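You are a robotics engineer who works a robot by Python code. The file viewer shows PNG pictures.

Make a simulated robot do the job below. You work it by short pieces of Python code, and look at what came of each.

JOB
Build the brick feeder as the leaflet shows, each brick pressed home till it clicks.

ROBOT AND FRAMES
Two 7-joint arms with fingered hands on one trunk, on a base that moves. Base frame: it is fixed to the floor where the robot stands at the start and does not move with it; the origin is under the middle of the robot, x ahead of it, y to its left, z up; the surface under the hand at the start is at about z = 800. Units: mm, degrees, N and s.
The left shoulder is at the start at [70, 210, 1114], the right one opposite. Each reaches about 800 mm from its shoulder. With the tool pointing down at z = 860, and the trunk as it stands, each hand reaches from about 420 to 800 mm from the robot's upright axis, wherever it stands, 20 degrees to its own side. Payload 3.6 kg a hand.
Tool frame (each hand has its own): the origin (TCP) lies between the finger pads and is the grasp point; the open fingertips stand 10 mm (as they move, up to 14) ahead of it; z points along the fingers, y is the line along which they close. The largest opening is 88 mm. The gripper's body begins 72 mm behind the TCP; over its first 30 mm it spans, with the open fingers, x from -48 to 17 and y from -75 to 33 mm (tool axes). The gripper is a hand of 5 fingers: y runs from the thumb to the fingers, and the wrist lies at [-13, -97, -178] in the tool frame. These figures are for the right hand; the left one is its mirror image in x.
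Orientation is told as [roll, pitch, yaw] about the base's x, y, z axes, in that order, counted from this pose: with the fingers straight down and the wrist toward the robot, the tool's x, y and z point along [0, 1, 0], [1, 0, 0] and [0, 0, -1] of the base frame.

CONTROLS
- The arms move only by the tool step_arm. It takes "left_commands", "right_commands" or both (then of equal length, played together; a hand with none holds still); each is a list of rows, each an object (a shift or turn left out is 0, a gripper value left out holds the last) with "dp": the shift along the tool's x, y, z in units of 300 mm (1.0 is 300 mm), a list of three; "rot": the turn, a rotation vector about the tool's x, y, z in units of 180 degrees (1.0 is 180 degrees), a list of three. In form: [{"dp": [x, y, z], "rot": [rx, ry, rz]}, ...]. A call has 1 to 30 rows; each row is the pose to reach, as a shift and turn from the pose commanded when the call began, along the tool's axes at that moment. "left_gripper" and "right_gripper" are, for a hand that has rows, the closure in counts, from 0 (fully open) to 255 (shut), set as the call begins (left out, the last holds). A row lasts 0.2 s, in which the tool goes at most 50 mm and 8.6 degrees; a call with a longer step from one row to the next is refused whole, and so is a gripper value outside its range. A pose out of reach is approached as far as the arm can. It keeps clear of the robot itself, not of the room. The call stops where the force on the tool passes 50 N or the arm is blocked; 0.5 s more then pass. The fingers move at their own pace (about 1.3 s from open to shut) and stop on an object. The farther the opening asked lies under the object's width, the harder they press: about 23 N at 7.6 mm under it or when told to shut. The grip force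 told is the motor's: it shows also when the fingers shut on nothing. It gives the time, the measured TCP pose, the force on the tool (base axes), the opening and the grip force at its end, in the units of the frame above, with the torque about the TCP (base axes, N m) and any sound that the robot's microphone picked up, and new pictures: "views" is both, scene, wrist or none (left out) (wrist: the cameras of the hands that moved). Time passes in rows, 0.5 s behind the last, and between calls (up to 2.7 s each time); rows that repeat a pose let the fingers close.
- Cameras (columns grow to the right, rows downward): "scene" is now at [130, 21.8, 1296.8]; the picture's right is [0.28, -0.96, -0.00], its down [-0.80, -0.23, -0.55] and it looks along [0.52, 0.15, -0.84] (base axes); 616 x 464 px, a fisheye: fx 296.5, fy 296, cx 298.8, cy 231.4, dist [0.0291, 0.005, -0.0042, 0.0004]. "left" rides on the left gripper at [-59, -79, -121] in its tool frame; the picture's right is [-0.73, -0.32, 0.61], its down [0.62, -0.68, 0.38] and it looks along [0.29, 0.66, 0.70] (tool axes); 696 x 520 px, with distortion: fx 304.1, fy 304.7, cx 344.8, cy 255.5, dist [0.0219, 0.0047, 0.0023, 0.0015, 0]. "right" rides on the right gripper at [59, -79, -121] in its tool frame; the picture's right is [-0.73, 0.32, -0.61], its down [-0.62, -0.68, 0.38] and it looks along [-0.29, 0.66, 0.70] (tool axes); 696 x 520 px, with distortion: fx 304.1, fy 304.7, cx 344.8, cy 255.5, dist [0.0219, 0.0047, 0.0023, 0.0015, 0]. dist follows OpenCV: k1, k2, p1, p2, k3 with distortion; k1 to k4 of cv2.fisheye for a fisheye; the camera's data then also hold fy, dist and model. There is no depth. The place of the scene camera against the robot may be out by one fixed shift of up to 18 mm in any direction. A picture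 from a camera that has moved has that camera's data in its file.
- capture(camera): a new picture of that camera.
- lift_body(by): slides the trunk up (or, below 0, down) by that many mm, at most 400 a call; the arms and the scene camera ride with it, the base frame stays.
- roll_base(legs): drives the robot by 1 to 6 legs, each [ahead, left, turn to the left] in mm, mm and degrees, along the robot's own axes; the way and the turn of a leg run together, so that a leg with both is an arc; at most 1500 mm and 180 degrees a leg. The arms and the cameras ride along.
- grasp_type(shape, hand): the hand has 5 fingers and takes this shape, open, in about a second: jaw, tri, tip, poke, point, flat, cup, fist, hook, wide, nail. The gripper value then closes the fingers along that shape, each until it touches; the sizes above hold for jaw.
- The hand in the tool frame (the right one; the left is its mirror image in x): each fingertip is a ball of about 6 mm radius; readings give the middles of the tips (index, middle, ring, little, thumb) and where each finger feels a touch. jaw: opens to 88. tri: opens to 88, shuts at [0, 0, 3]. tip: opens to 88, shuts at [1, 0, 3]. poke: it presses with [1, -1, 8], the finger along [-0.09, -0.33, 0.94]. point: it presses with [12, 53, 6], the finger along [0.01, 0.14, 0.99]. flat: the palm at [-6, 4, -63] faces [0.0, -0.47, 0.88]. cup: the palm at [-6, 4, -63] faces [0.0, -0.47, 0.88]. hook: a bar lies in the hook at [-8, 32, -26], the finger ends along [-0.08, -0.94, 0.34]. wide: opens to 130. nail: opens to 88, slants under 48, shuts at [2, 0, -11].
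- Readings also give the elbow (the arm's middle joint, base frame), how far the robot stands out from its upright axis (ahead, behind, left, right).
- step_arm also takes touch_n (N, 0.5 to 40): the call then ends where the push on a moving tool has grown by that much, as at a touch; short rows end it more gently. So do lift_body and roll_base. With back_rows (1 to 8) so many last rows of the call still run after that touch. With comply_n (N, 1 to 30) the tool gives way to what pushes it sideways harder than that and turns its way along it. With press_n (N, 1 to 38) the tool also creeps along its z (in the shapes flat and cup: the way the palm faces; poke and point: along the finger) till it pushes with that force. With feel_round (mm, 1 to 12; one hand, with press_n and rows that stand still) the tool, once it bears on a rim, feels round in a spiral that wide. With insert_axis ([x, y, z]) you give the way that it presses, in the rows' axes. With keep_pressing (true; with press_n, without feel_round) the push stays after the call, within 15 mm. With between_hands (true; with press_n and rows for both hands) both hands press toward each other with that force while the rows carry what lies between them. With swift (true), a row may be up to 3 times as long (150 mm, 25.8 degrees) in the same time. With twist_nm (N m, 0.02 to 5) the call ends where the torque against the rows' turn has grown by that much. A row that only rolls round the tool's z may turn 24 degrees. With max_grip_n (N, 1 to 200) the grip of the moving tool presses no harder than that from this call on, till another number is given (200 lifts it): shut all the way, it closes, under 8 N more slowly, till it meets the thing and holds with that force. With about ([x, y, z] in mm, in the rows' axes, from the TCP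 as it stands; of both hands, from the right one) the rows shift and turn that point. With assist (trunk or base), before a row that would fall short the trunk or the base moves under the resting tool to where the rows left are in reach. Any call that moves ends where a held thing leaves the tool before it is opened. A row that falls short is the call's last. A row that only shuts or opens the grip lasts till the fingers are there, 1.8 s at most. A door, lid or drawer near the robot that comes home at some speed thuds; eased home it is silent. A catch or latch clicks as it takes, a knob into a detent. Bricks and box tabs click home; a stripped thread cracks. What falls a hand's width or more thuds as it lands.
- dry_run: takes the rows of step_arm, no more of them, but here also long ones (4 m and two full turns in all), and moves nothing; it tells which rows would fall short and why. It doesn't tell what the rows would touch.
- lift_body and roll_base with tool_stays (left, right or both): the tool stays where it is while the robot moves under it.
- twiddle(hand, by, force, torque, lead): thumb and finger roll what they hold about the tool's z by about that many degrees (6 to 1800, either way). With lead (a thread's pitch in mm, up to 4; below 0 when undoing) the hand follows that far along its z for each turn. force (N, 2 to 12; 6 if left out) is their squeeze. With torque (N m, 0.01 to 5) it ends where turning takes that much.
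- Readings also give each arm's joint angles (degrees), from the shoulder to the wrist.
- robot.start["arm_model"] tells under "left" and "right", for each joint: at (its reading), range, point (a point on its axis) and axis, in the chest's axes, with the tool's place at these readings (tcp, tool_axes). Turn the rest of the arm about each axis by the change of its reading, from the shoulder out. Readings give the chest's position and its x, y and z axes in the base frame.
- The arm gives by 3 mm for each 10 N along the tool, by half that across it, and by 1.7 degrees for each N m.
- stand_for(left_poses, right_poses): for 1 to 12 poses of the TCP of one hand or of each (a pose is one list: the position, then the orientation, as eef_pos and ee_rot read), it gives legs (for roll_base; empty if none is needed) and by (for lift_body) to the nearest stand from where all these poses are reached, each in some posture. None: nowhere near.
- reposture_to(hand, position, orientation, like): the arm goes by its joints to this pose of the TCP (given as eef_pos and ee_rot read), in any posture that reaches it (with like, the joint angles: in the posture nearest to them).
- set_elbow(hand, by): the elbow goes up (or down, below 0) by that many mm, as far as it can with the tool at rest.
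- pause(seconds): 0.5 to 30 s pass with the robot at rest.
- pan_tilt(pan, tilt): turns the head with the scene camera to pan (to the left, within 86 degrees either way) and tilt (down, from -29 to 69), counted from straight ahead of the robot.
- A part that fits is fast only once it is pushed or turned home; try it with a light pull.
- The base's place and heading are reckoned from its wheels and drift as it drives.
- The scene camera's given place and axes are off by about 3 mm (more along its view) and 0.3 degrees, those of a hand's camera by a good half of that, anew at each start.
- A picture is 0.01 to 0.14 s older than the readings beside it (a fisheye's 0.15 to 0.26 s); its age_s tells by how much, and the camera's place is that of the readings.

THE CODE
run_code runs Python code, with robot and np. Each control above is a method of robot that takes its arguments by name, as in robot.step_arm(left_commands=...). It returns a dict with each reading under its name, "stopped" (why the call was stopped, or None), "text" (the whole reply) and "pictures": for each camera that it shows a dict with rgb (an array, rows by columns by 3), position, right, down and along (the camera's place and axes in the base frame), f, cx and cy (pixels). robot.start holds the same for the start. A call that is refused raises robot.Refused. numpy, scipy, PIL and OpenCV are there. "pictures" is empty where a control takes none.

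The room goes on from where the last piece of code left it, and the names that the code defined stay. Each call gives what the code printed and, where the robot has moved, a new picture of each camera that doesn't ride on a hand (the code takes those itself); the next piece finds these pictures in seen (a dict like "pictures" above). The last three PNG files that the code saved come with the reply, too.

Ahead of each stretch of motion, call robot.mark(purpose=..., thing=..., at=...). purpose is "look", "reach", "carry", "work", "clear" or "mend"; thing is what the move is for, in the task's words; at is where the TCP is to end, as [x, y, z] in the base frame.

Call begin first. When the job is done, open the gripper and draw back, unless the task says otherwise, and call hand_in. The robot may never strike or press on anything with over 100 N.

Request:
begin()

```text
The code runs in /workdir/runs/start0.
time: 0.0
left_eef_pos: [552.9, 136.6, 1076.9]
left_ee_rot: [0.1, 0.1, 0.0]
left_wrist_force: [-0.2, 0.4, -0.1]
left_moment: [-0.01, 0.0, 0.0]
left_finger_gap: 87.6
left_grasp_force: 0.3
left_shape: jaw
left_fingertips: [[-6.0, 48.9, 2.3], [8.7, 49.2, 3.3], [22.2, 50.4, 0.2], [36.2, 47.8, -16.8], [-0.6, -49.1, 0.5]]
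left_joint angles: [112.2, 42.0, -92.4, 104.4, 76.1, -80.9, 63.7]
left_elbow: [298.2, 392.5, 1208.4]
right_eef_pos: [479.1, -306.8, 1063.1]
right_ee_rot: [-0.1, 0.0, 0.0]
right_wrist_force: [0.2, 0.0, -0.4]
right_moment: [-0.04, 0.01, 0.0]
right_finger_gap: 87.7
right_grasp_force: 0.2
right_shape: jaw
right_fingertips: [[5.2, 48.7, 2.0], [-8.7, 49.9, 2.5], [-22.5, 50.4, -0.2], [-36.4, 47.8, -15.9], [-0.1, -50.0, 0.8]]
right_joint angles: [-7.3, 128.7, 12.1, 119.5, 99.0, -44.5, 45.3]
right_elbow: [121.2, -445.9, 1306.1]
trunk travel left (down, up): [-650.0, 290.0]
robot x, y, heading: [2.7, 0.4, -0.0]
stands out: [617.0, 267.0, 458.0, 525.0]
chest position: [3.3, -2.1, 1114.5]
chest axes: [[1.0, 0.0, -0.0025], [0.0, 1.0, 0.0004], [0.0025, -0.0004, 1.0]]
head pan, tilt: [16.3, 56.8]
at 0 s; pictures: scene
```

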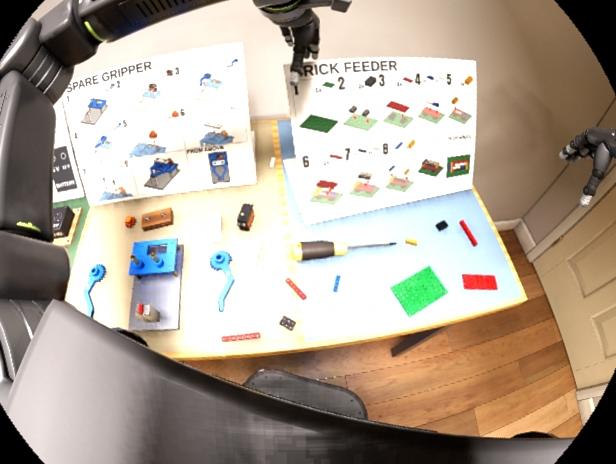

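```python
import numpy as np, cv2
from PIL import Image
print(robot.start.keys())
pics={}
for c in ['scene','left','right']:
    r=robot.capture(camera=c)
    print(r.keys())
    p=r['pictures'][c]
    pics[c]=p
    print({k:(v if k!='rgb' else v.shape) for k,v in p.items()})
Image.fromarray(pics['left']['rgb']).save('l.png')
Image.fromarray(pics['right']['rgb']).save('r.png')
Image.fromarray(pics['scene']['rgb'][40:340,270:560]).resize((1160,1200),Image.LANCZOS).save('s.png')
print(robot.start['arm_model'])
print([m for m in dir(robot) if not m.startswith('_')])
```

```text
dict_keys(['stopped', 'text', 'time', 'left_eef_pos', 'left_ee_rot', 'left_wrist_force', 'left_moment', 'left_finger_gap', 'left_grasp_force', 'left_shape', 'left_fingertips', 'left_joint angles', 'left_elbow', 'right_eef_pos', 'right_ee_rot', 'right_wrist_force', 'right_moment', 'right_finger_gap', 'right_grasp_force', 'right_shape', 'right_fingertips', 'right_joint angles', 'right_elbow', 'trunk travel left (down, up)', 'robot x, y, heading', 'stands out', 'chest position', 'chest axes', 'head pan, tilt', 'pictures', 'arm_model'])
dict_keys(['stopped', 'text', 'taken', 'pictures'])
{'position': array([ 130. ,   21.8, 1296.8]), 'right': array([ 0.2805, -0.9599, -0.0011]), 'down': array([-0.8049, -0.2345, -0.5451]), 'along': array([ 0.523 ,  0.1538, -0.8384]), 'f': 296.5, 'cx': 298.8, 'cy': 231.4, 'fy': 296.0, 'dist': array([ 0.0291,  0.005 , -0.0042,  0.0004]), 'model': 'fisheye', 'age_s': 0.217, 'rgb': (464, 616, 3)}
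dict_keys(['stopped', 'text', 'taken', 'pictures'])
{'position': array([ 473.6,   76. , 1197.8]), 'right': array([-0.323 , -0.7256, -0.6077]), 'down': array([-0.6815,  0.6238, -0.3827]), 'along': array([ 0.6568,  0.2906, -0.6959]), 'f': 304.1, 'cx': 344.8, 'cy': 255.5, 'fy': 304.7, 'dist': array([0.0219, 0.0047, 0.0023, 0.0015, 0.    ]), 'model': 'radial', 'age_s': 0.042, 'rgb': (520, 696, 3)}
dict_keys(['stopped', 'text', 'taken', 'pictures'])
{'position': array([ 398.4, -249.7, 1184.3]), 'right': array([ 0.322 , -0.7264,  0.6072]), 'down': array([-0.6816, -0.6229, -0.3837]), 'along': array([ 0.657 , -0.2903, -0.6958]), 'f': 304.1, 'cx': 344.8, 'cy': 255.5, 'fy': 304.7, 'dist': array([0.0219, 0.0047, 0.0023, 0.0015, 0.    ]), 'model': 'radial', 'age_s': 0.015, 'rgb': (520, 696, 3)}
{'left': {'at': [112.19, 42.05, -92.4, 104.4, 76.07, -80.92, 63.74], 'range': [[-66.0, 170.0], [-23.0, 147.0], [-147.0, 147.0], [2.0, 144.0], [-164.0, 164.0], [-81.0, 81.0], [-172.0, 172.0]], 'point': [[67.2, 142.9, 0.2], [67.2, 210.8, 0.2], [130.5, 272.4, 26.2], [296.4, 394.7, 93.0], [361.8, 325.7, 115.5], [449.7, 150.4, 143.0], [483.0, 150.4, 99.2]], 'axis': [[0.0, -1.0, 0.0004], [-0.38, 0.0004, 0.925], [-0.6869, -0.6699, -0.2819], [0.3538, 0.0306, -0.9348], [-0.444, 0.8852, -0.139], [-0.7138, -0.4432, -0.5422], [-0.6048, 0.0, 0.7964]], 'slides': [False, False, False, False, False, False, False], 'tcp': [547.3, 137.8, -34.5], 'tool_axes': [[-0.0007, 1.0, -0.0005], [1.0, 0.0007, 0.0038], [0.0038, -0.0005, -1.0]]}, 'right': {'at': [-7.27, 128.67, 12.06, 119.5, 98.99, -44.48, 45.33], 'range': [[-66.0, 170.0], [-23.0, 147.0], [-147.0, 147.0], [2.0, 144.0], [-164.0, 164.0], [-81.0, 81.0], [-172.0, 172.0]], 'point': [[67.2, -141.9, 0.4], [67.2, -209.8, 0.4], [74.4, -281.6, 57.5], [119.9, -445.4,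 191.9], [212.8, -416.9, 183.0], [376.0, -318.3, 129.5], [409.3, -318.3, 85.7]], 'axis': [[0.0, -1.0, 0.0004], [-0.9923, 0.0001, 0.1241], [0.0776, -0.7805, 0.6204], [-0.1126, 0.6114, 0.7833], [0.824, 0.498, -0.2703], [0.5661, -0.7029, 0.4305], [0.605, -0.0004, -0.7962]], 'slides': [False, False, False, False, False, False, False], 'tcp': [473.6, -305.8, -48.0], 'tool_axes': [[0.0001, 1.0, -0.0004], [1.0, -0.0001, 0.004], [0.004, -0.0004, -1.0]]}}
['Refused', 'start']
at 0 s; pictures: l.png, r.png, s.png
```

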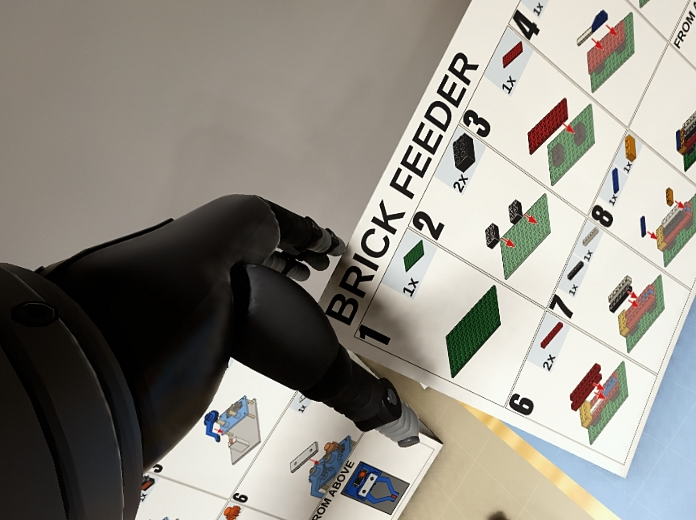

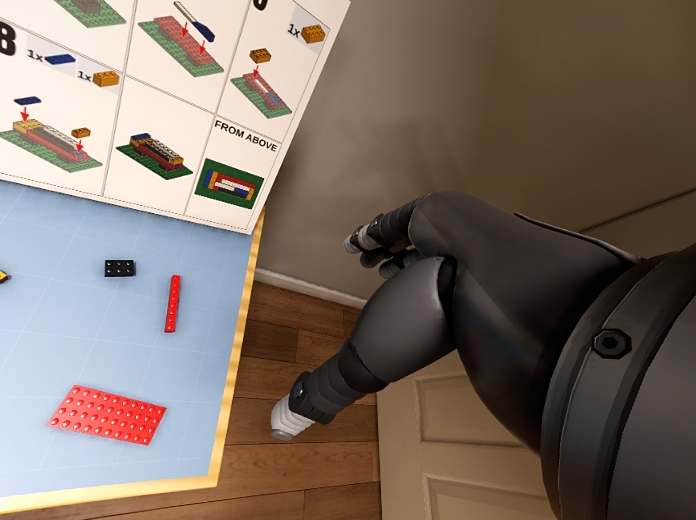

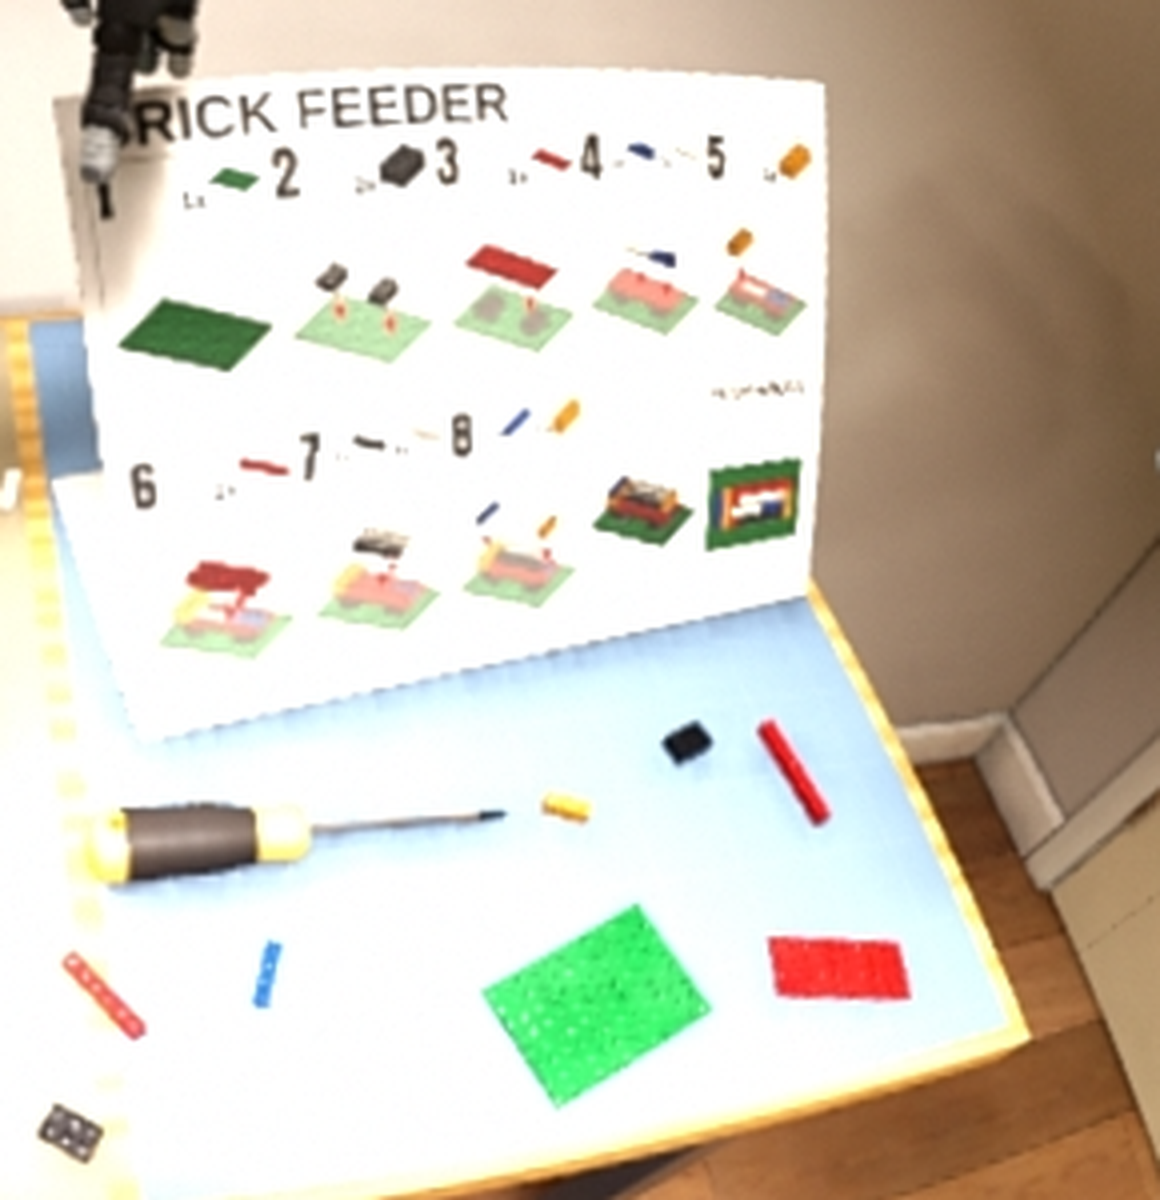

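```python
src = r'''
import numpy as np, cv2
from PIL import Image, ImageDraw
from scipy.spatial.transform import Rotation as Rot
def cam_R(p): return np.array([p['right'],p['down'],p['along']],float)
def proj(p,P):
    P=np.asarray(P,float); sh=P.shape[:-1]; P=P.reshape(-1,3)
    X=(P-p['position'])@cam_R(p).T
    d=p['dist']
    if p['model']=='fisheye':
        r=np.hypot(X[:,0],X[:,1]); th=np.arctan2(r,X[:,2])
        td=th*(1+d[0]*th**2+d[1]*th**4+d[2]*th**6+d[3]*th**8)
        s=td/np.maximum(r,1e-9); x=X[:,0]*s; y=X[:,1]*s
    else:
        z=np.maximum(X[:,2],1e-3); a=X[:,0]/z; b=X[:,1]/z; r2=a*a+b*b
        k=1+d[0]*r2+d[1]*r2*r2+d[4]*r2**3
        x=a*k+2*d[2]*a*b+d[3]*(r2+2*a*a); y=b*k+d[2]*(r2+2*b*b)+2*d[3]*a*b
    return np.stack([x*p['f']+p['cx'],y*p['fy']+p['cy']],-1).reshape(sh+(2,))
def ray(p,uv):
    uv=np.asarray(uv,float).reshape(-1,1,2)
    K=np.array([[p['f'],0,p['cx']],[0,p['fy'],p['cy']],[0,0,1.]])
    if p['model']=='fisheye': n=cv2.fisheye.undistortPoints(uv,K,np.asarray(p['dist'],float))
    else: n=cv2.undistortPointsIter(uv,K,np.asarray(p['dist'],float),None,None,(3,50,1e-9))
    n=n.reshape(-1,2); v=np.c_[n,np.ones(len(n))]@cam_R(p)
    return v/np.linalg.norm(v,axis=1,keepdims=True)
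def onz(p,uv,z):
    v=ray(p,uv); t=(z-p['position'][2])/v[:,2]
    return p['position']+v*t[:,None]
def tri(obs):
    A=np.zeros((3,3)); b=np.zeros(3)
    for p,uv in obs:
        v=ray(p,uv)[0]; M=np.eye(3)-np.outer(v,v); A+=M; b+=M@p['position']
    X=np.linalg.solve(A,b)
    return X,[float(np.linalg.norm(np.cross(X-p['position'],ray(p,uv)[0]))) for p,uv in obs]
def rect(p,O,U,V,w,h,s,interp=cv2.INTER_CUBIC):
    # plane picture: origin O top-left, U right, V down, s px/mm
    i,j=np.meshgrid(np.arange(int(w*s)),np.arange(int(h*s)))
    P=np.asarray(O,float)+(i[...,None]/s)*np.asarray(U,float)+(j[...,None]/s)*np.asarray(V,float)
    uv=proj(p,P).astype(np.float32)
    return cv2.remap(p['rgb'],uv[...,0],uv[...,1],interp)
def top(p,x0,x1,y0,y1,z,s,grid=50):
    im=Image.fromarray(rect(p,[x1,y1,z],[0,-1,0],[-1,0,0],y1-y0,x1-x0,s))
    d=ImageDraw.Draw(im)
    if grid:
        for x in np.arange(np.ceil(x0/grid)*grid,x1,grid):
            d.line([(0,(x1-x)*s),(8,(x1-x)*s)],fill=(255,0,255)); d.text((10,(x1-x)*s-5),str(int(x)),fill=(255,0,255))
            for y in np.arange(np.ceil(y0/grid)*grid,y1,grid):
                u,v=(y1-y)*s,(x1-x)*s
                d.line([(u-3,v),(u+3,v)],fill=(255,0,255)); d.line([(u,v-3),(u,v+3)],fill=(255,0,255))
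        for y in np.arange(np.ceil(y0/grid)*grid,y1,grid):
            d.text(((y1-y)*s-8,2),str(int(y)),fill=(255,0,255))
    return im
def crop(p,u0,v0,u1,v1,s,gamma=1.0):
    a=p['rgb'][v0:v1,u0:u1]
    if gamma!=1: a=(255*(a/255.)**gamma).astype(np.uint8)
    return Image.fromarray(a).resize((int((u1-u0)*s),int((v1-v0)*s)),Image.BICUBIC)
R0=np.array([[0,1,0],[1,0,0],[0,0,-1.]]).T
def rpy2R(rpy): return Rot.from_euler('xyz',rpy,degrees=True).as_matrix()@R0
def R2rpy(R): return Rot.from_matrix(R@R0.T).as_euler('xyz',degrees=True)
'''
open('h.py','w').write(src); exec(src)
S=pics['scene']
top(S,230,750,-380,620,800,1.4).save('s.png')
crop(pics['left'],340,0,696,480,2.6).save('l.png')
crop(pics['right'],0,0,340,250,4).save('r.png')
# table height from black brick / red plate corners
for us,ur in [((462.2,274.3),(75,384)),((495,275.7),(166,407)),((497.5,289.5),(148,446)),((464,289),(48,428))]:
    print(tri([(S,us),(pics['right'],ur)]))
```

```text
(array([ 425.5789176 , -226.0742081 ,  810.86667479]), [0.9154639503398094, 0.9154639503397782])
(array([ 439.12222352, -301.7038704 ,  814.9404274 ]), [0.33612744496621383, 0.336127444966198])
(array([ 409.05946147, -308.18659884,  813.59114737]), [0.6772421407148794, 0.6772421407148719])
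(array([ 395.06381151, -233.30444931,  807.78705272]), [2.420353351819867, 2.4203533518198137])
at 0 s; pictures: s.png, l.png, r.png
```

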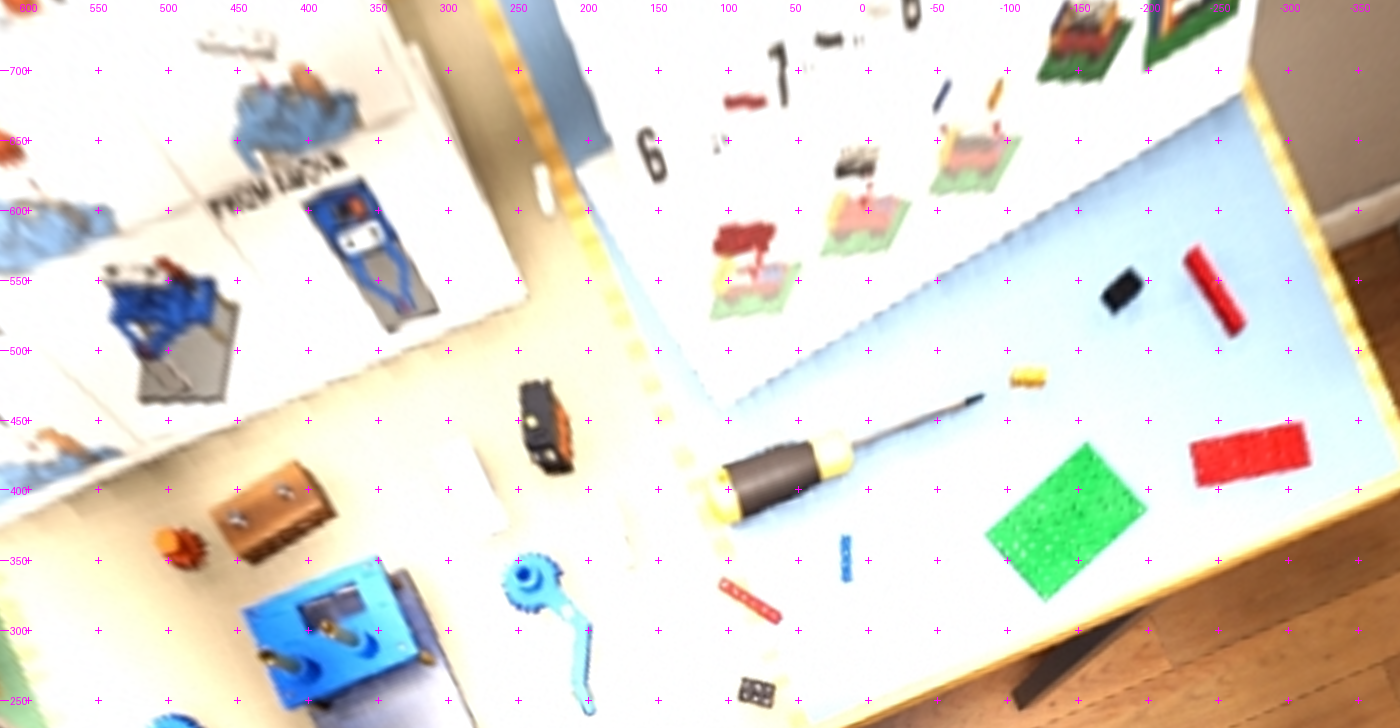

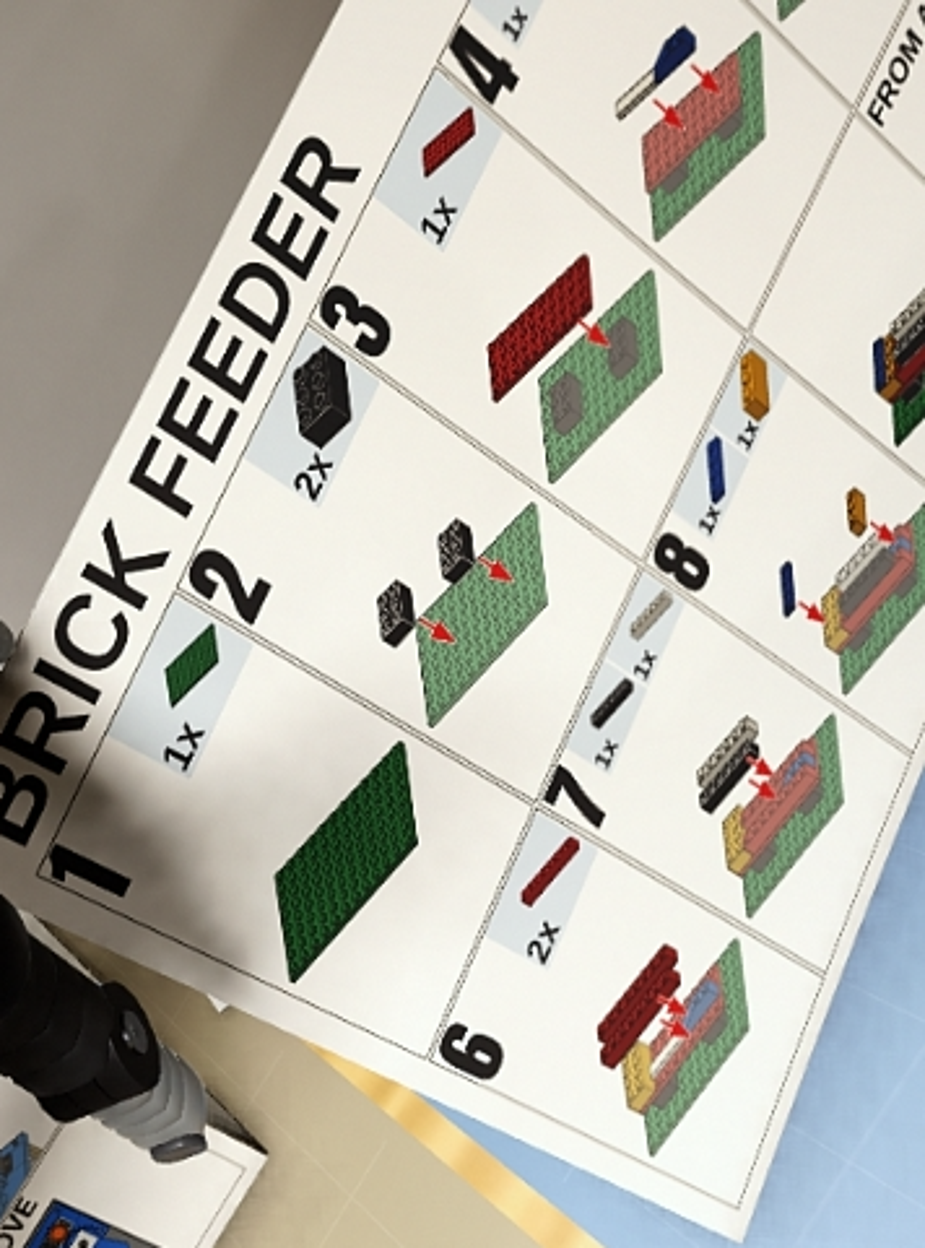

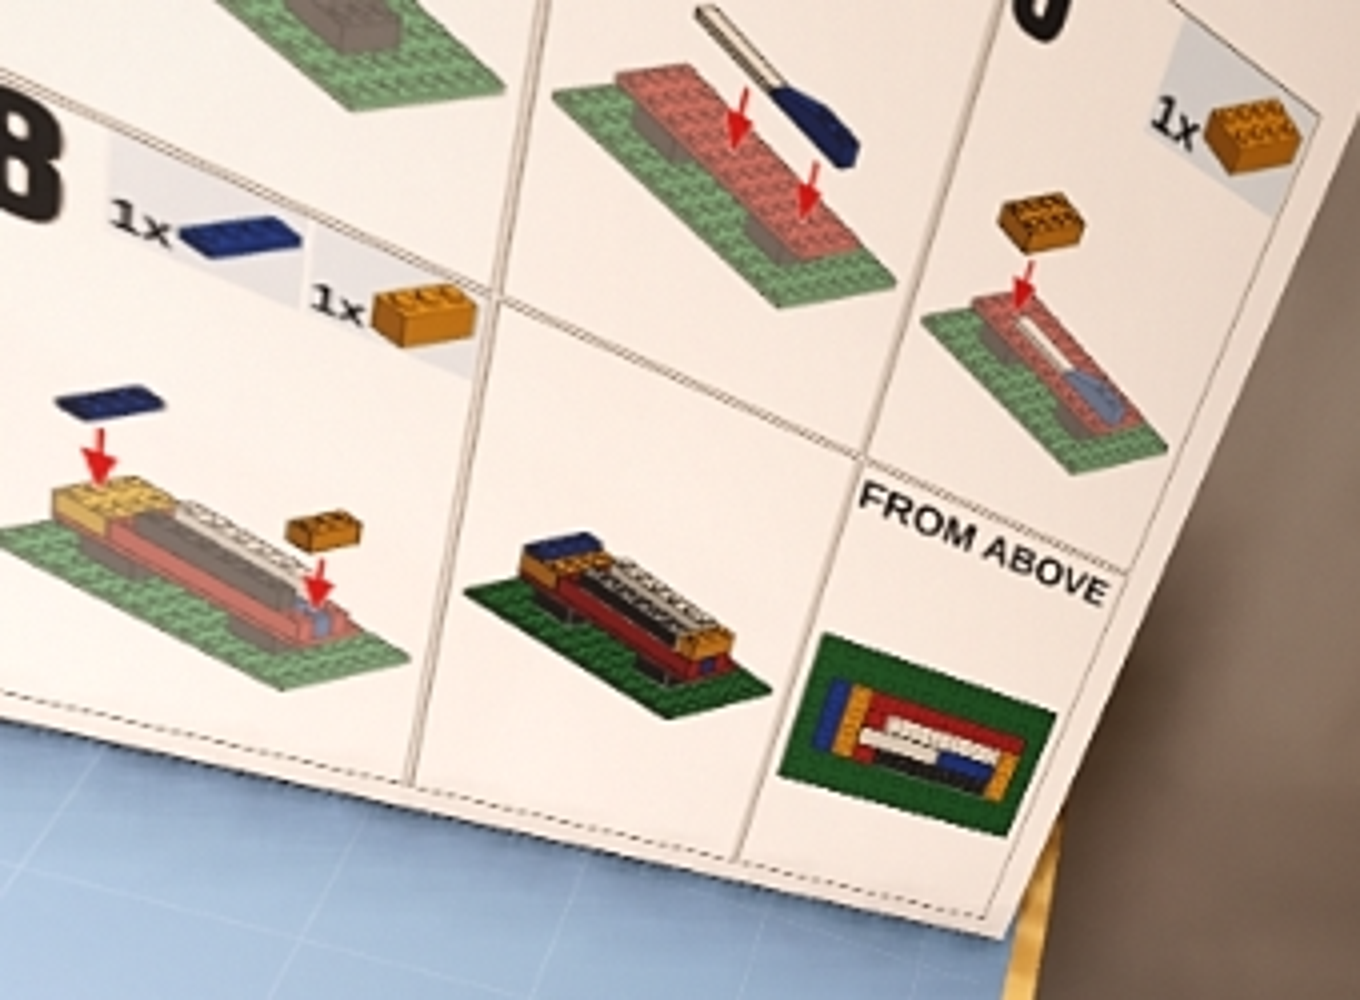

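```python
acc=np.mean([robot.capture(camera='scene')['pictures']['scene']['rgb'].astype(float) for i in range(8)],0)
S2=dict(S); S2['rgb']=acc.round().astype(np.uint8)
crop(S2,40,110,320,380,4.5,gamma=4).save('s.png')
crop(S2,260,180,540,380,4.5,gamma=4).save('l.png')
crop(S2,0,0,616,464,2.2,gamma=1).save('r.png')
```

```text
at 0 s; pictures: s.png, l.png, r.png
```

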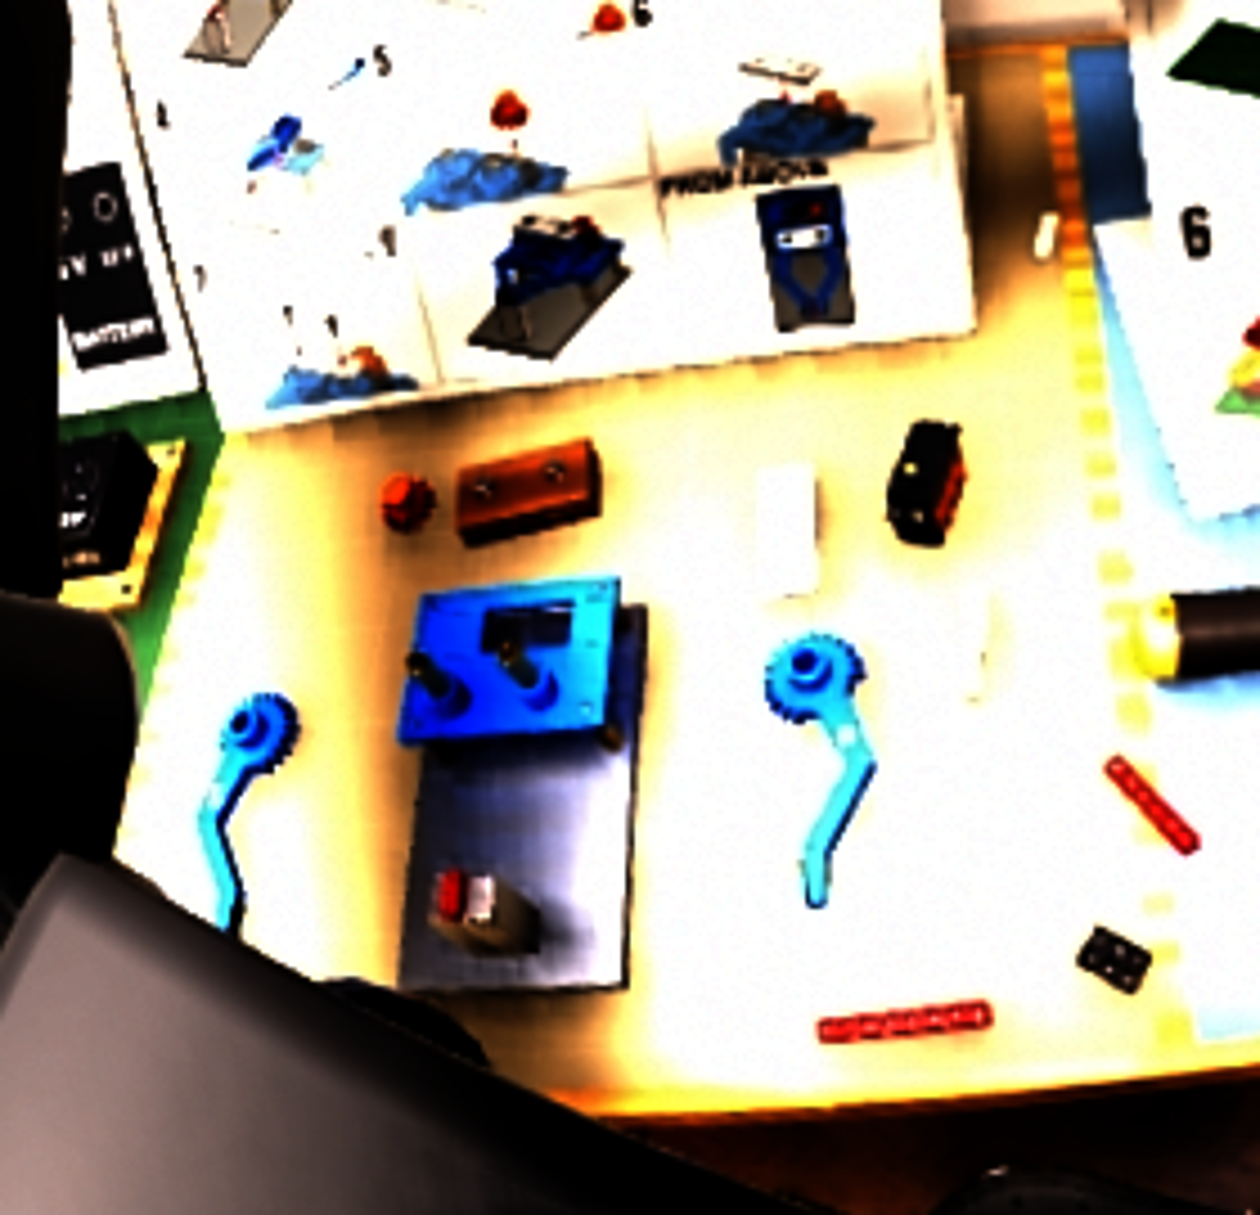

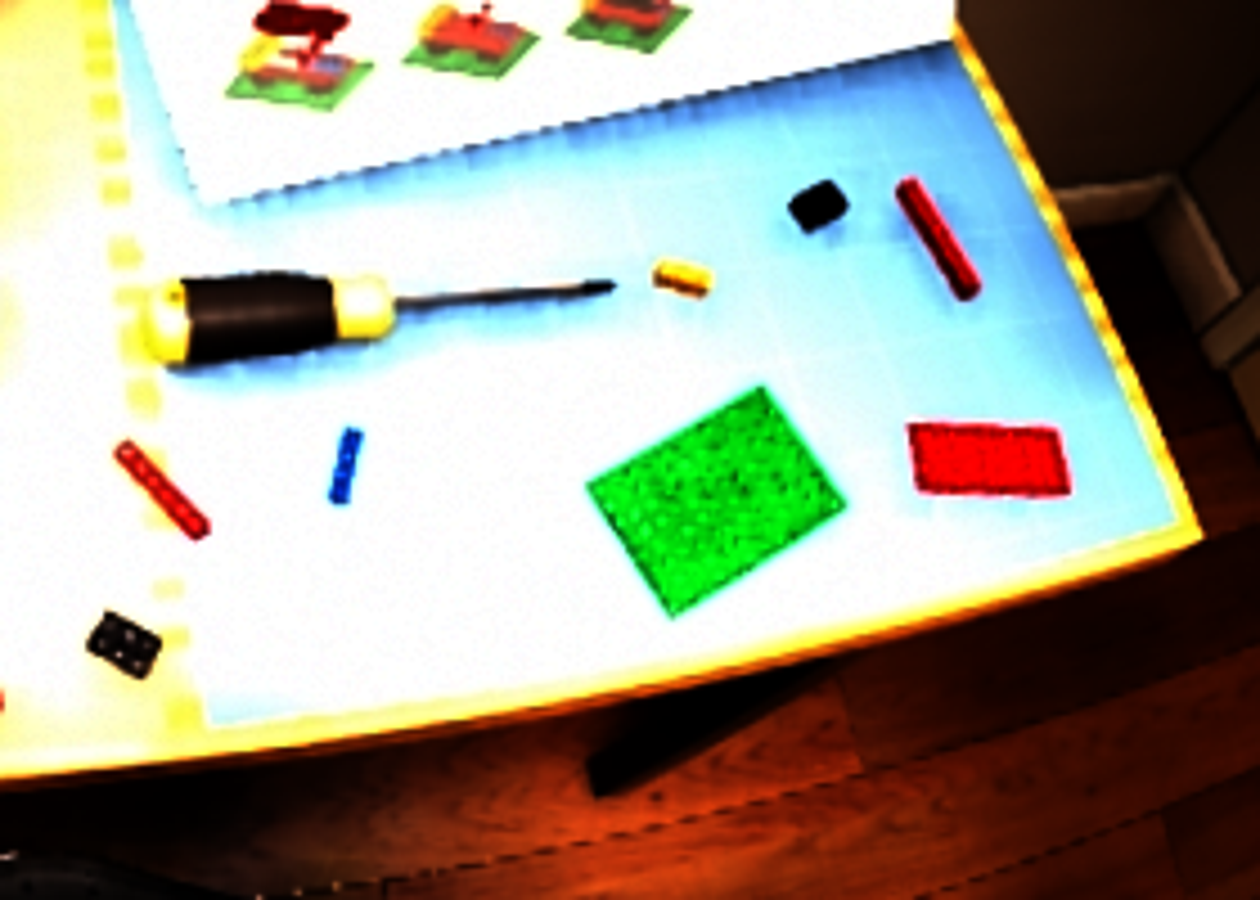

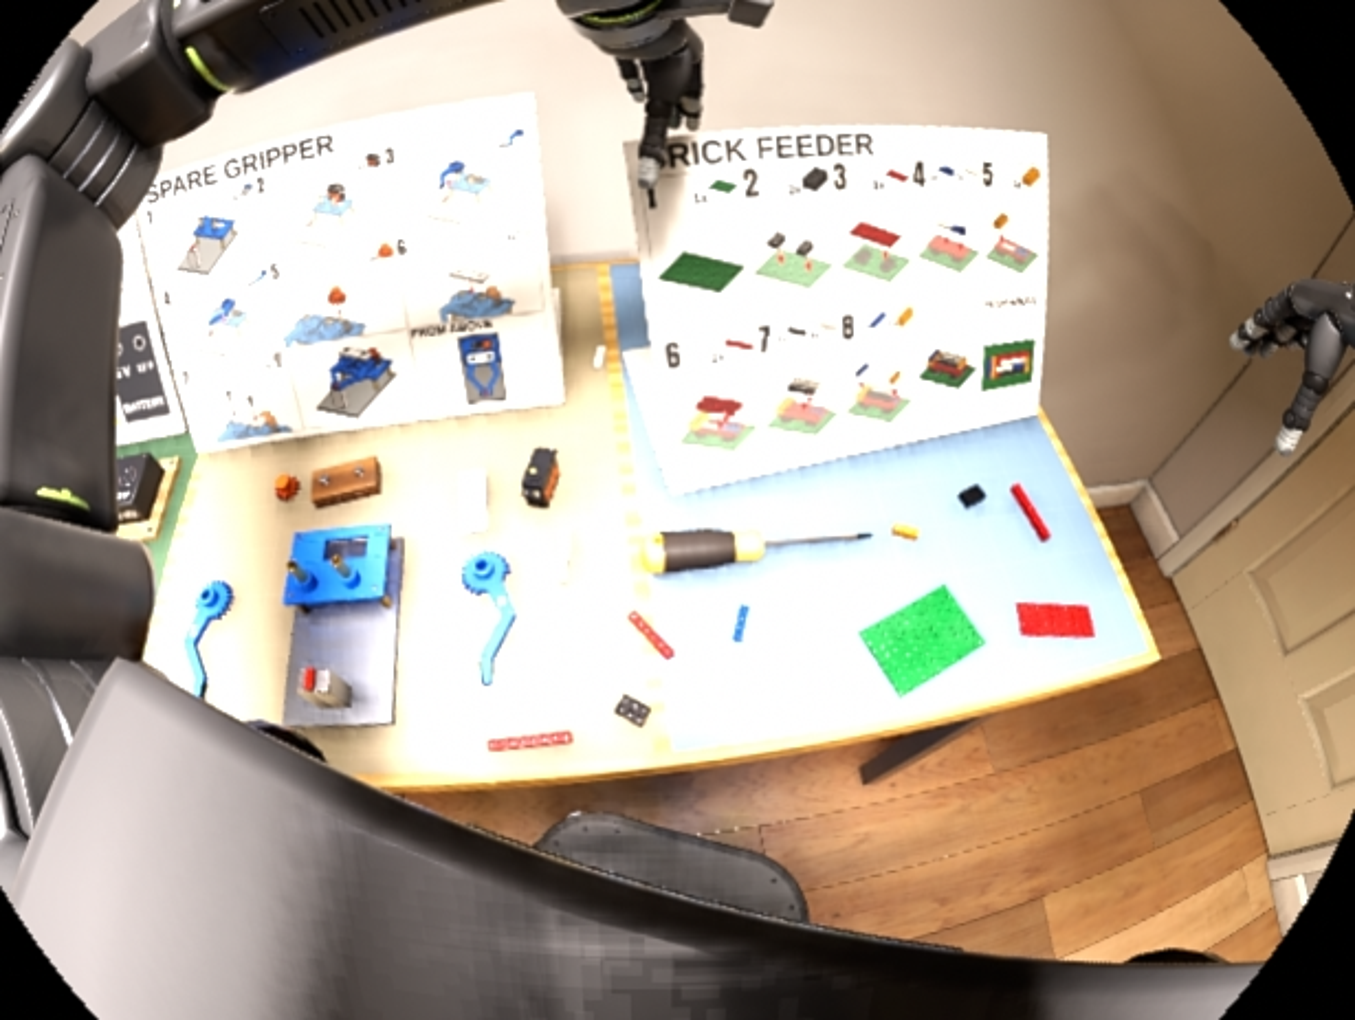

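```python
robot.mark(purpose='look',thing='bricks on the bench',at=[552.9,136.6,1076.9])
r=robot.pan_tilt(pan=62,tilt=45)
print(r['text'])
S3=r['pictures']['scene']
crop(S3,0,0,616,464,2.2).save('s.png')
```

```text
time: 1.5
left_eef_pos: [552.8, 136.8, 1077.3]
left_ee_rot: [0.1, 0.1, 0.0]
left_wrist_force: [0.2, 0.0, 0.0]
left_moment: [0.06, -0.01, 0.02]
left_finger_gap: 87.6
left_grasp_force: 0.1
left_shape: jaw
left_fingertips: [[-6.0, 48.9, 2.3], [8.7, 49.2, 3.3], [22.2, 50.4, 0.2], [36.2, 47.8, -16.8], [-0.6, -49.1, 0.5]]
left_joint angles: [112.2, 42.0, -92.4, 104.3, 76.2, -81.0, 63.6]
left_elbow: [298.2, 392.5, 1208.4]
right_eef_pos: [479.1, -306.6, 1063.3]
right_ee_rot: [0.0, 0.0, 0.0]
right_wrist_force: [-0.5, 0.2, 0.1]
right_moment: [0.0, -0.01, 0.02]
right_finger_gap: 87.7
right_grasp_force: 0.1
right_shape: jaw
right_fingertips: [[5.2, 48.7, 2.0], [-8.7, 49.9, 2.5], [-22.5, 50.4, -0.2], [-36.4, 47.8, -15.9], [-0.1, -50.0, 0.8]]
right_joint angles: [-7.3, 128.7, 12.1, 119.4, 99.1, -44.5, 45.3]
right_elbow: [121.2, -445.9, 1306.1]
trunk travel left (down, up): [-650.0, 290.0]
robot x, y, heading: [2.7, 0.4, -0.0]
stands out: [617.0, 267.0, 458.0, 525.0]
chest position: [3.2, -2.1, 1114.5]
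chest axes: [[1.0, 0.0, -0.0025], [0.0, 1.0, 0.0004], [0.0025, -0.0004, 1.0]]
head pan, tilt: [62.0, 45.0]
at 2 s; pictures: scene, s.png
```

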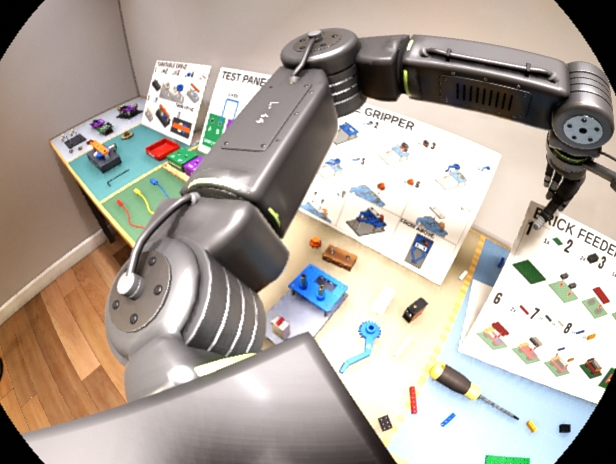

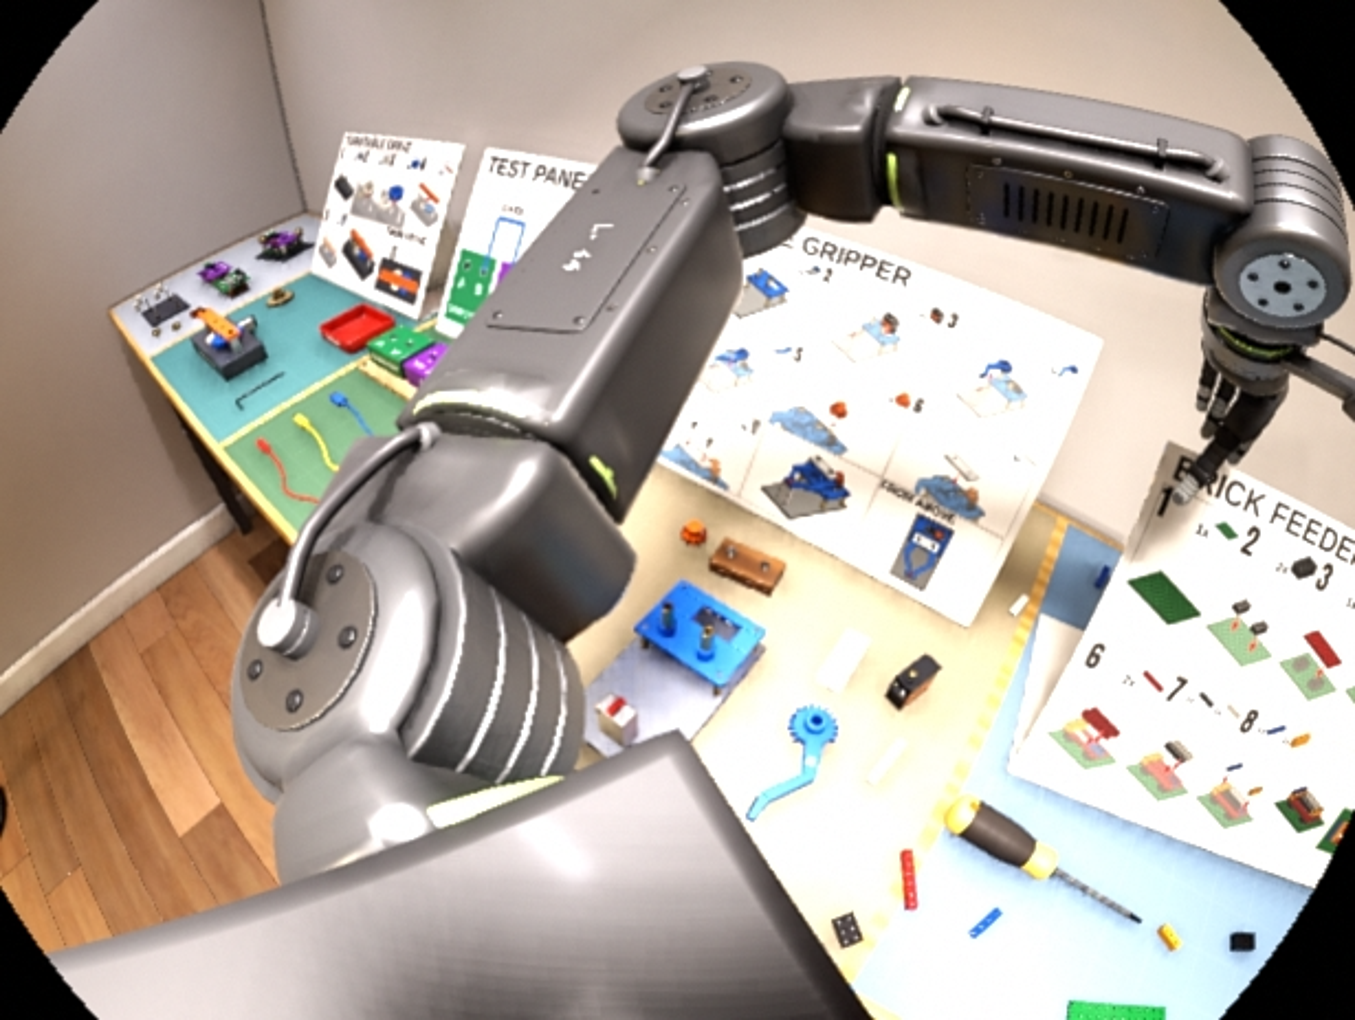

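```python
crop(S3,420,180,560,380,6).save('s.png')
crop(S2,250,50,330,230,6).save('l.png')
crop(pics['left'],280,330,696,520,3).save('r.png')
print(S3['position'])
```

```text
[  97.4   82.4 1314.9]
at 2 s; pictures: s.png, l.png, r.png
```

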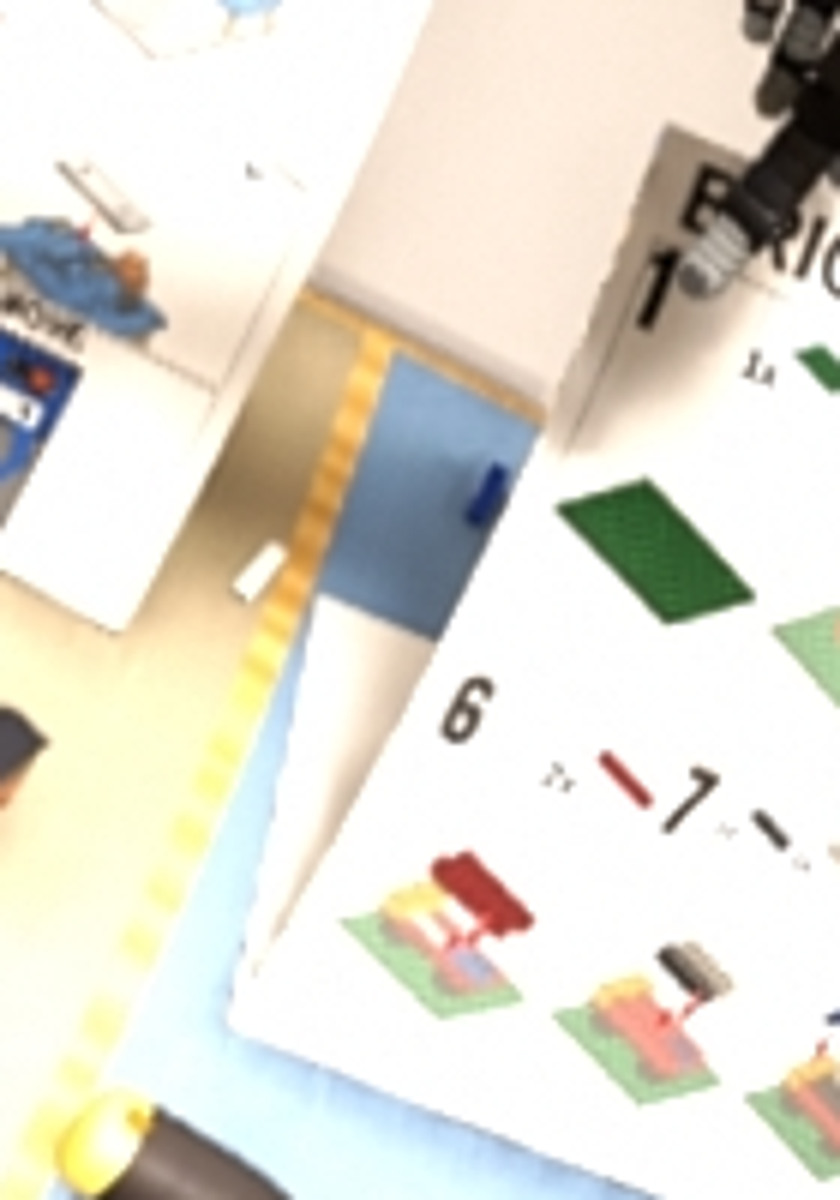

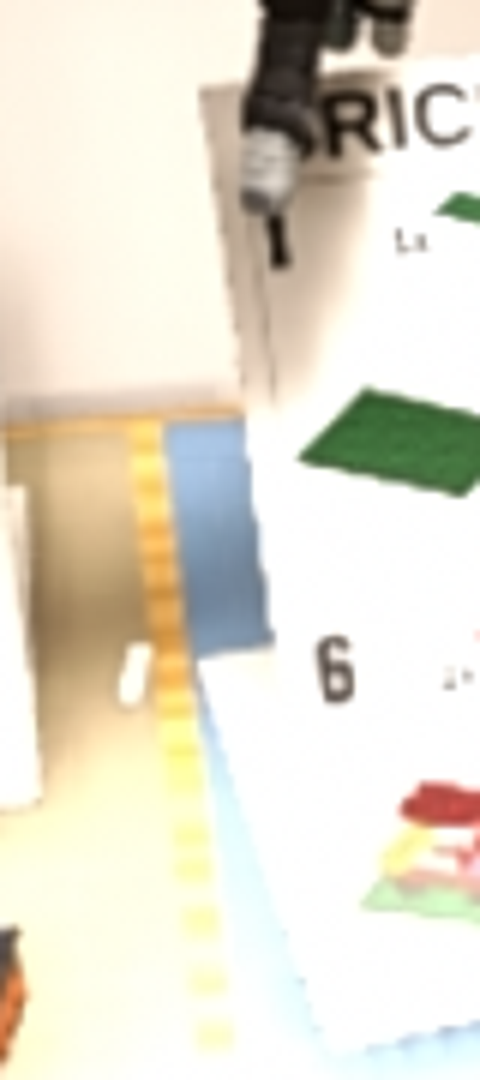

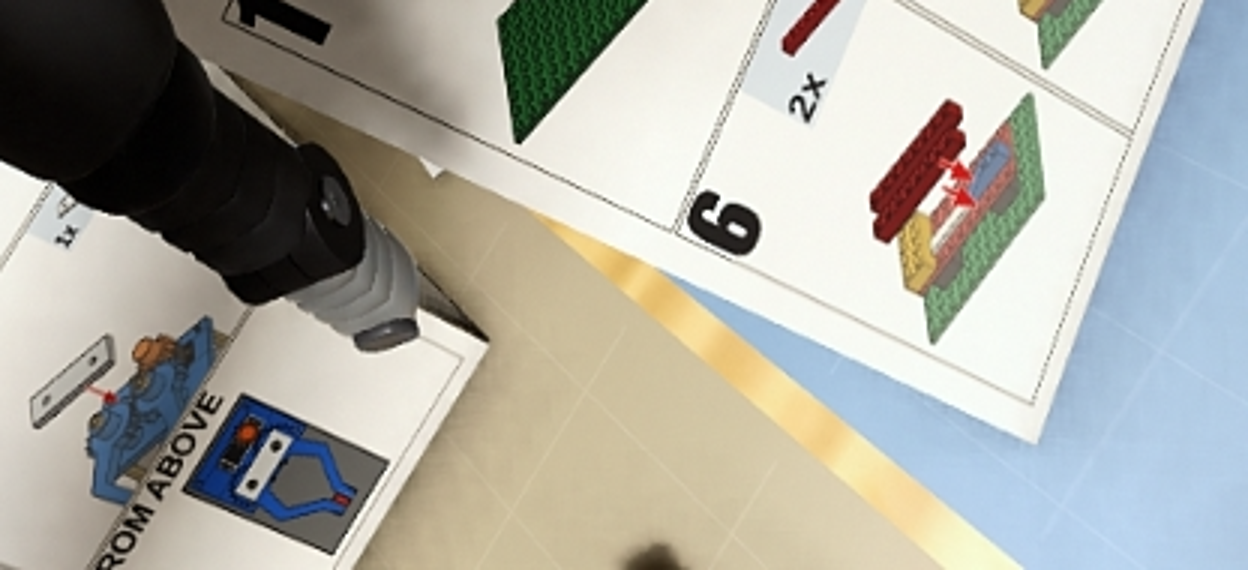

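```python
L=pics['left']; Rr=pics['right']
# corners
BL=tri([(S,(305.3,225)),(S3,(458,351.5)),(L,(625.5,477.5))]); print('BL',BL)
TL=tri([(S,(283.3,64.7)),(S3,(531,200.8))]); print('TL',TL)
BR=tri([(S,(471.8,189)),(Rr,(250.5,234.5))]); print('BR',BR)
# green plate in step 1 corners
g=[tri([(S,(300,126.6)),(S3,(513,264.7)),(L,(445.5,337))]),
   tri([(S,(311,114.8)),(S3,(527.6,259.8)),(L,(494.7,285))])]
print(g)
print('step1 corners', onz(S3,[(458,351.5),(472.7,279)],803))
print('foot corner',onz(S,[(283,160)],805))
print('white',onz(S,[(272.5,162.5)],806),onz(S3,[(463.3,275.4)],806))
print('blue',onz(S3,[(501,262.5)],808))
print('table far edge',onz(S3,[(470,228),(510,248)],803))
print('table near edge',onz(S,[(180,358),(400,340),(526,299),(474,187)],803))
print('other leaflet BR',onz(S,[(257,183.5)],803),'TR',tri([(S,(242.5,42)),(S3,(501.5,154))]))
```

```text
BL (array([446.77223647,  99.71365718, 814.66036385]), [2.843560464317318, 1.8280784699418142, 2.4211324965249])
TL (array([ 570.64032811,  177.44921634, 1078.06128098]), [1.291011715710618, 1.2910117157108918])
BR (array([ 658.67663074, -257.72290706,  819.094231  ]), [2.7786296078627353, 2.7786296078625417])
[(array([561.54443857, 138.48312453, 959.55257364]), [7.690880488179725, 2.8372439101153986, 10.325845562162396]), (array([ 545.83279203,  106.56609622, 1005.71523809]), [15.072234162792418, 17.47263060375796, 32.40294506056807])]
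step1 corners [[452.64442358 100.21016319 803.        ]
 [619.01688006 204.5551988  803.        ]]
foot corner [[622.66791149 205.82205428 805.        ]]
white [[606.7033218  226.86649339 806.        ]] [[602.26268857 224.55215878 806.        ]]
blue [[730.15261816 191.53023859 808.        ]]
table far edge [[756.63356477 323.47442219 803.        ]
 [810.50222286 207.57062433 803.        ]]
table near edge [[ 135.55050495  233.83194943  803.        ]
 [ 273.51789539 -115.92924618  803.        ]
 [ 408.85978549 -391.04066197  803.        ]
 [ 689.76232264 -273.80932845  803.        ]]
other leaflet BR [[535.57691594 239.12286467 803.        ]] TR (array([ 669.57938575,  296.95064091, 1074.65858146]), [1.0121465514628092, 1.0121465514625128])
at 2 s; pictures: none, as the robot has not moved
```

```python
def avgcap(c,n=6):
    ps=[robot.capture(camera=c)['pictures'][c] for i in range(n)]
    p=dict(ps[-1]); p['rgb']=np.mean([q['rgb'].astype(float) for q in ps],0).round().astype(np.uint8); return p
L=avgcap('left'); Rr=avgcap('right')
A=tri([(L,(627.3,128.4)),(Rr,(124.6,74.1))]); B=tri([(L,(669.2,41.1)),(Rr,(215.9,114.1))])
print(A,B)
from scipy.optimize import least_squares
# leaflet coords: s along, t up the slope.  grid crossings
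def lp(q,s,t):
    x,y,z,yaw,tilt=q[:5]
    U=np.array([np.sin(yaw),-np.cos(yaw),0]); N=np.array([np.cos(yaw),np.sin(yaw),0]); V=N*np.sin(tilt)+np.array([0,0,np.cos(tilt)])
    return np.array([x,y,z])+s*U+t*V,U,V
f=lambda u,v:(340+u/2.6-.3,v/2.6-.3); g=lambda u,v:(u/4-.4,v/4-.4)
obs=[(L,f(432,1057),0,1),(L,f(538,808),1,1),(L,f(644,565),2,1),(L,f(748,335),3,1),(L,f(857,108),4,1),
     (L,f(38,874),0,2),(L,f(178,592),1,2),(L,f(310,322),2,2),(L,f(439,64),3,2),(L,f(738,1207),0,0),(L,f(825,974),1,0),(L,f(912,750),2,0),
     (Rr,g(500,298),3,1),(Rr,g(865,458),4,1),(Rr,g(1127,573),5,1),(Rr,g(985,917),5,0),(Rr,g(735,860),4,0),(Rr,g(410,786),3,0),(Rr,g(1320,113),5,2)]
def res(q):
    return np.concatenate([proj(p,lp(q,i*q[5],j*q[6])[0])-uv for p,uv,i,j in obs])
sol=least_squares(res,[455,95,812,0.53,0.45,82,130]); q_l=sol.x
print(q_l,np.degrees(q_l[3:5]),np.abs(sol.fun).max())
O,U,V=lp(q_l,-15,2*q_l[6]+50)
W=5*q_l[5]+30; H=2*q_l[6]+65
a=rect(L,O,U,-V,W,H,3); b=rect(Rr,O,U,-V,W,H,3)
Image.fromarray(a).save('l.png'); Image.fromarray(b).save('r.png')
```

```text
(array([635.12416587, -79.14714183, 925.26022991]), [0.4616811727938188, 0.4616811727938084]) (array([ 676.48082888, -148.06083854,  926.3794255 ]), [0.23444579726439582, 0.23444579726427459])
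[4.53448488e+02 9.25995408e+01 8.12645886e+02 5.48924472e-01
 5.21719165e-01 8.02432412e+01 1.30497790e+02] [31.45105553 29.89230627] 1.9439107819565606
at 2 s; pictures: l.png, r.png
```

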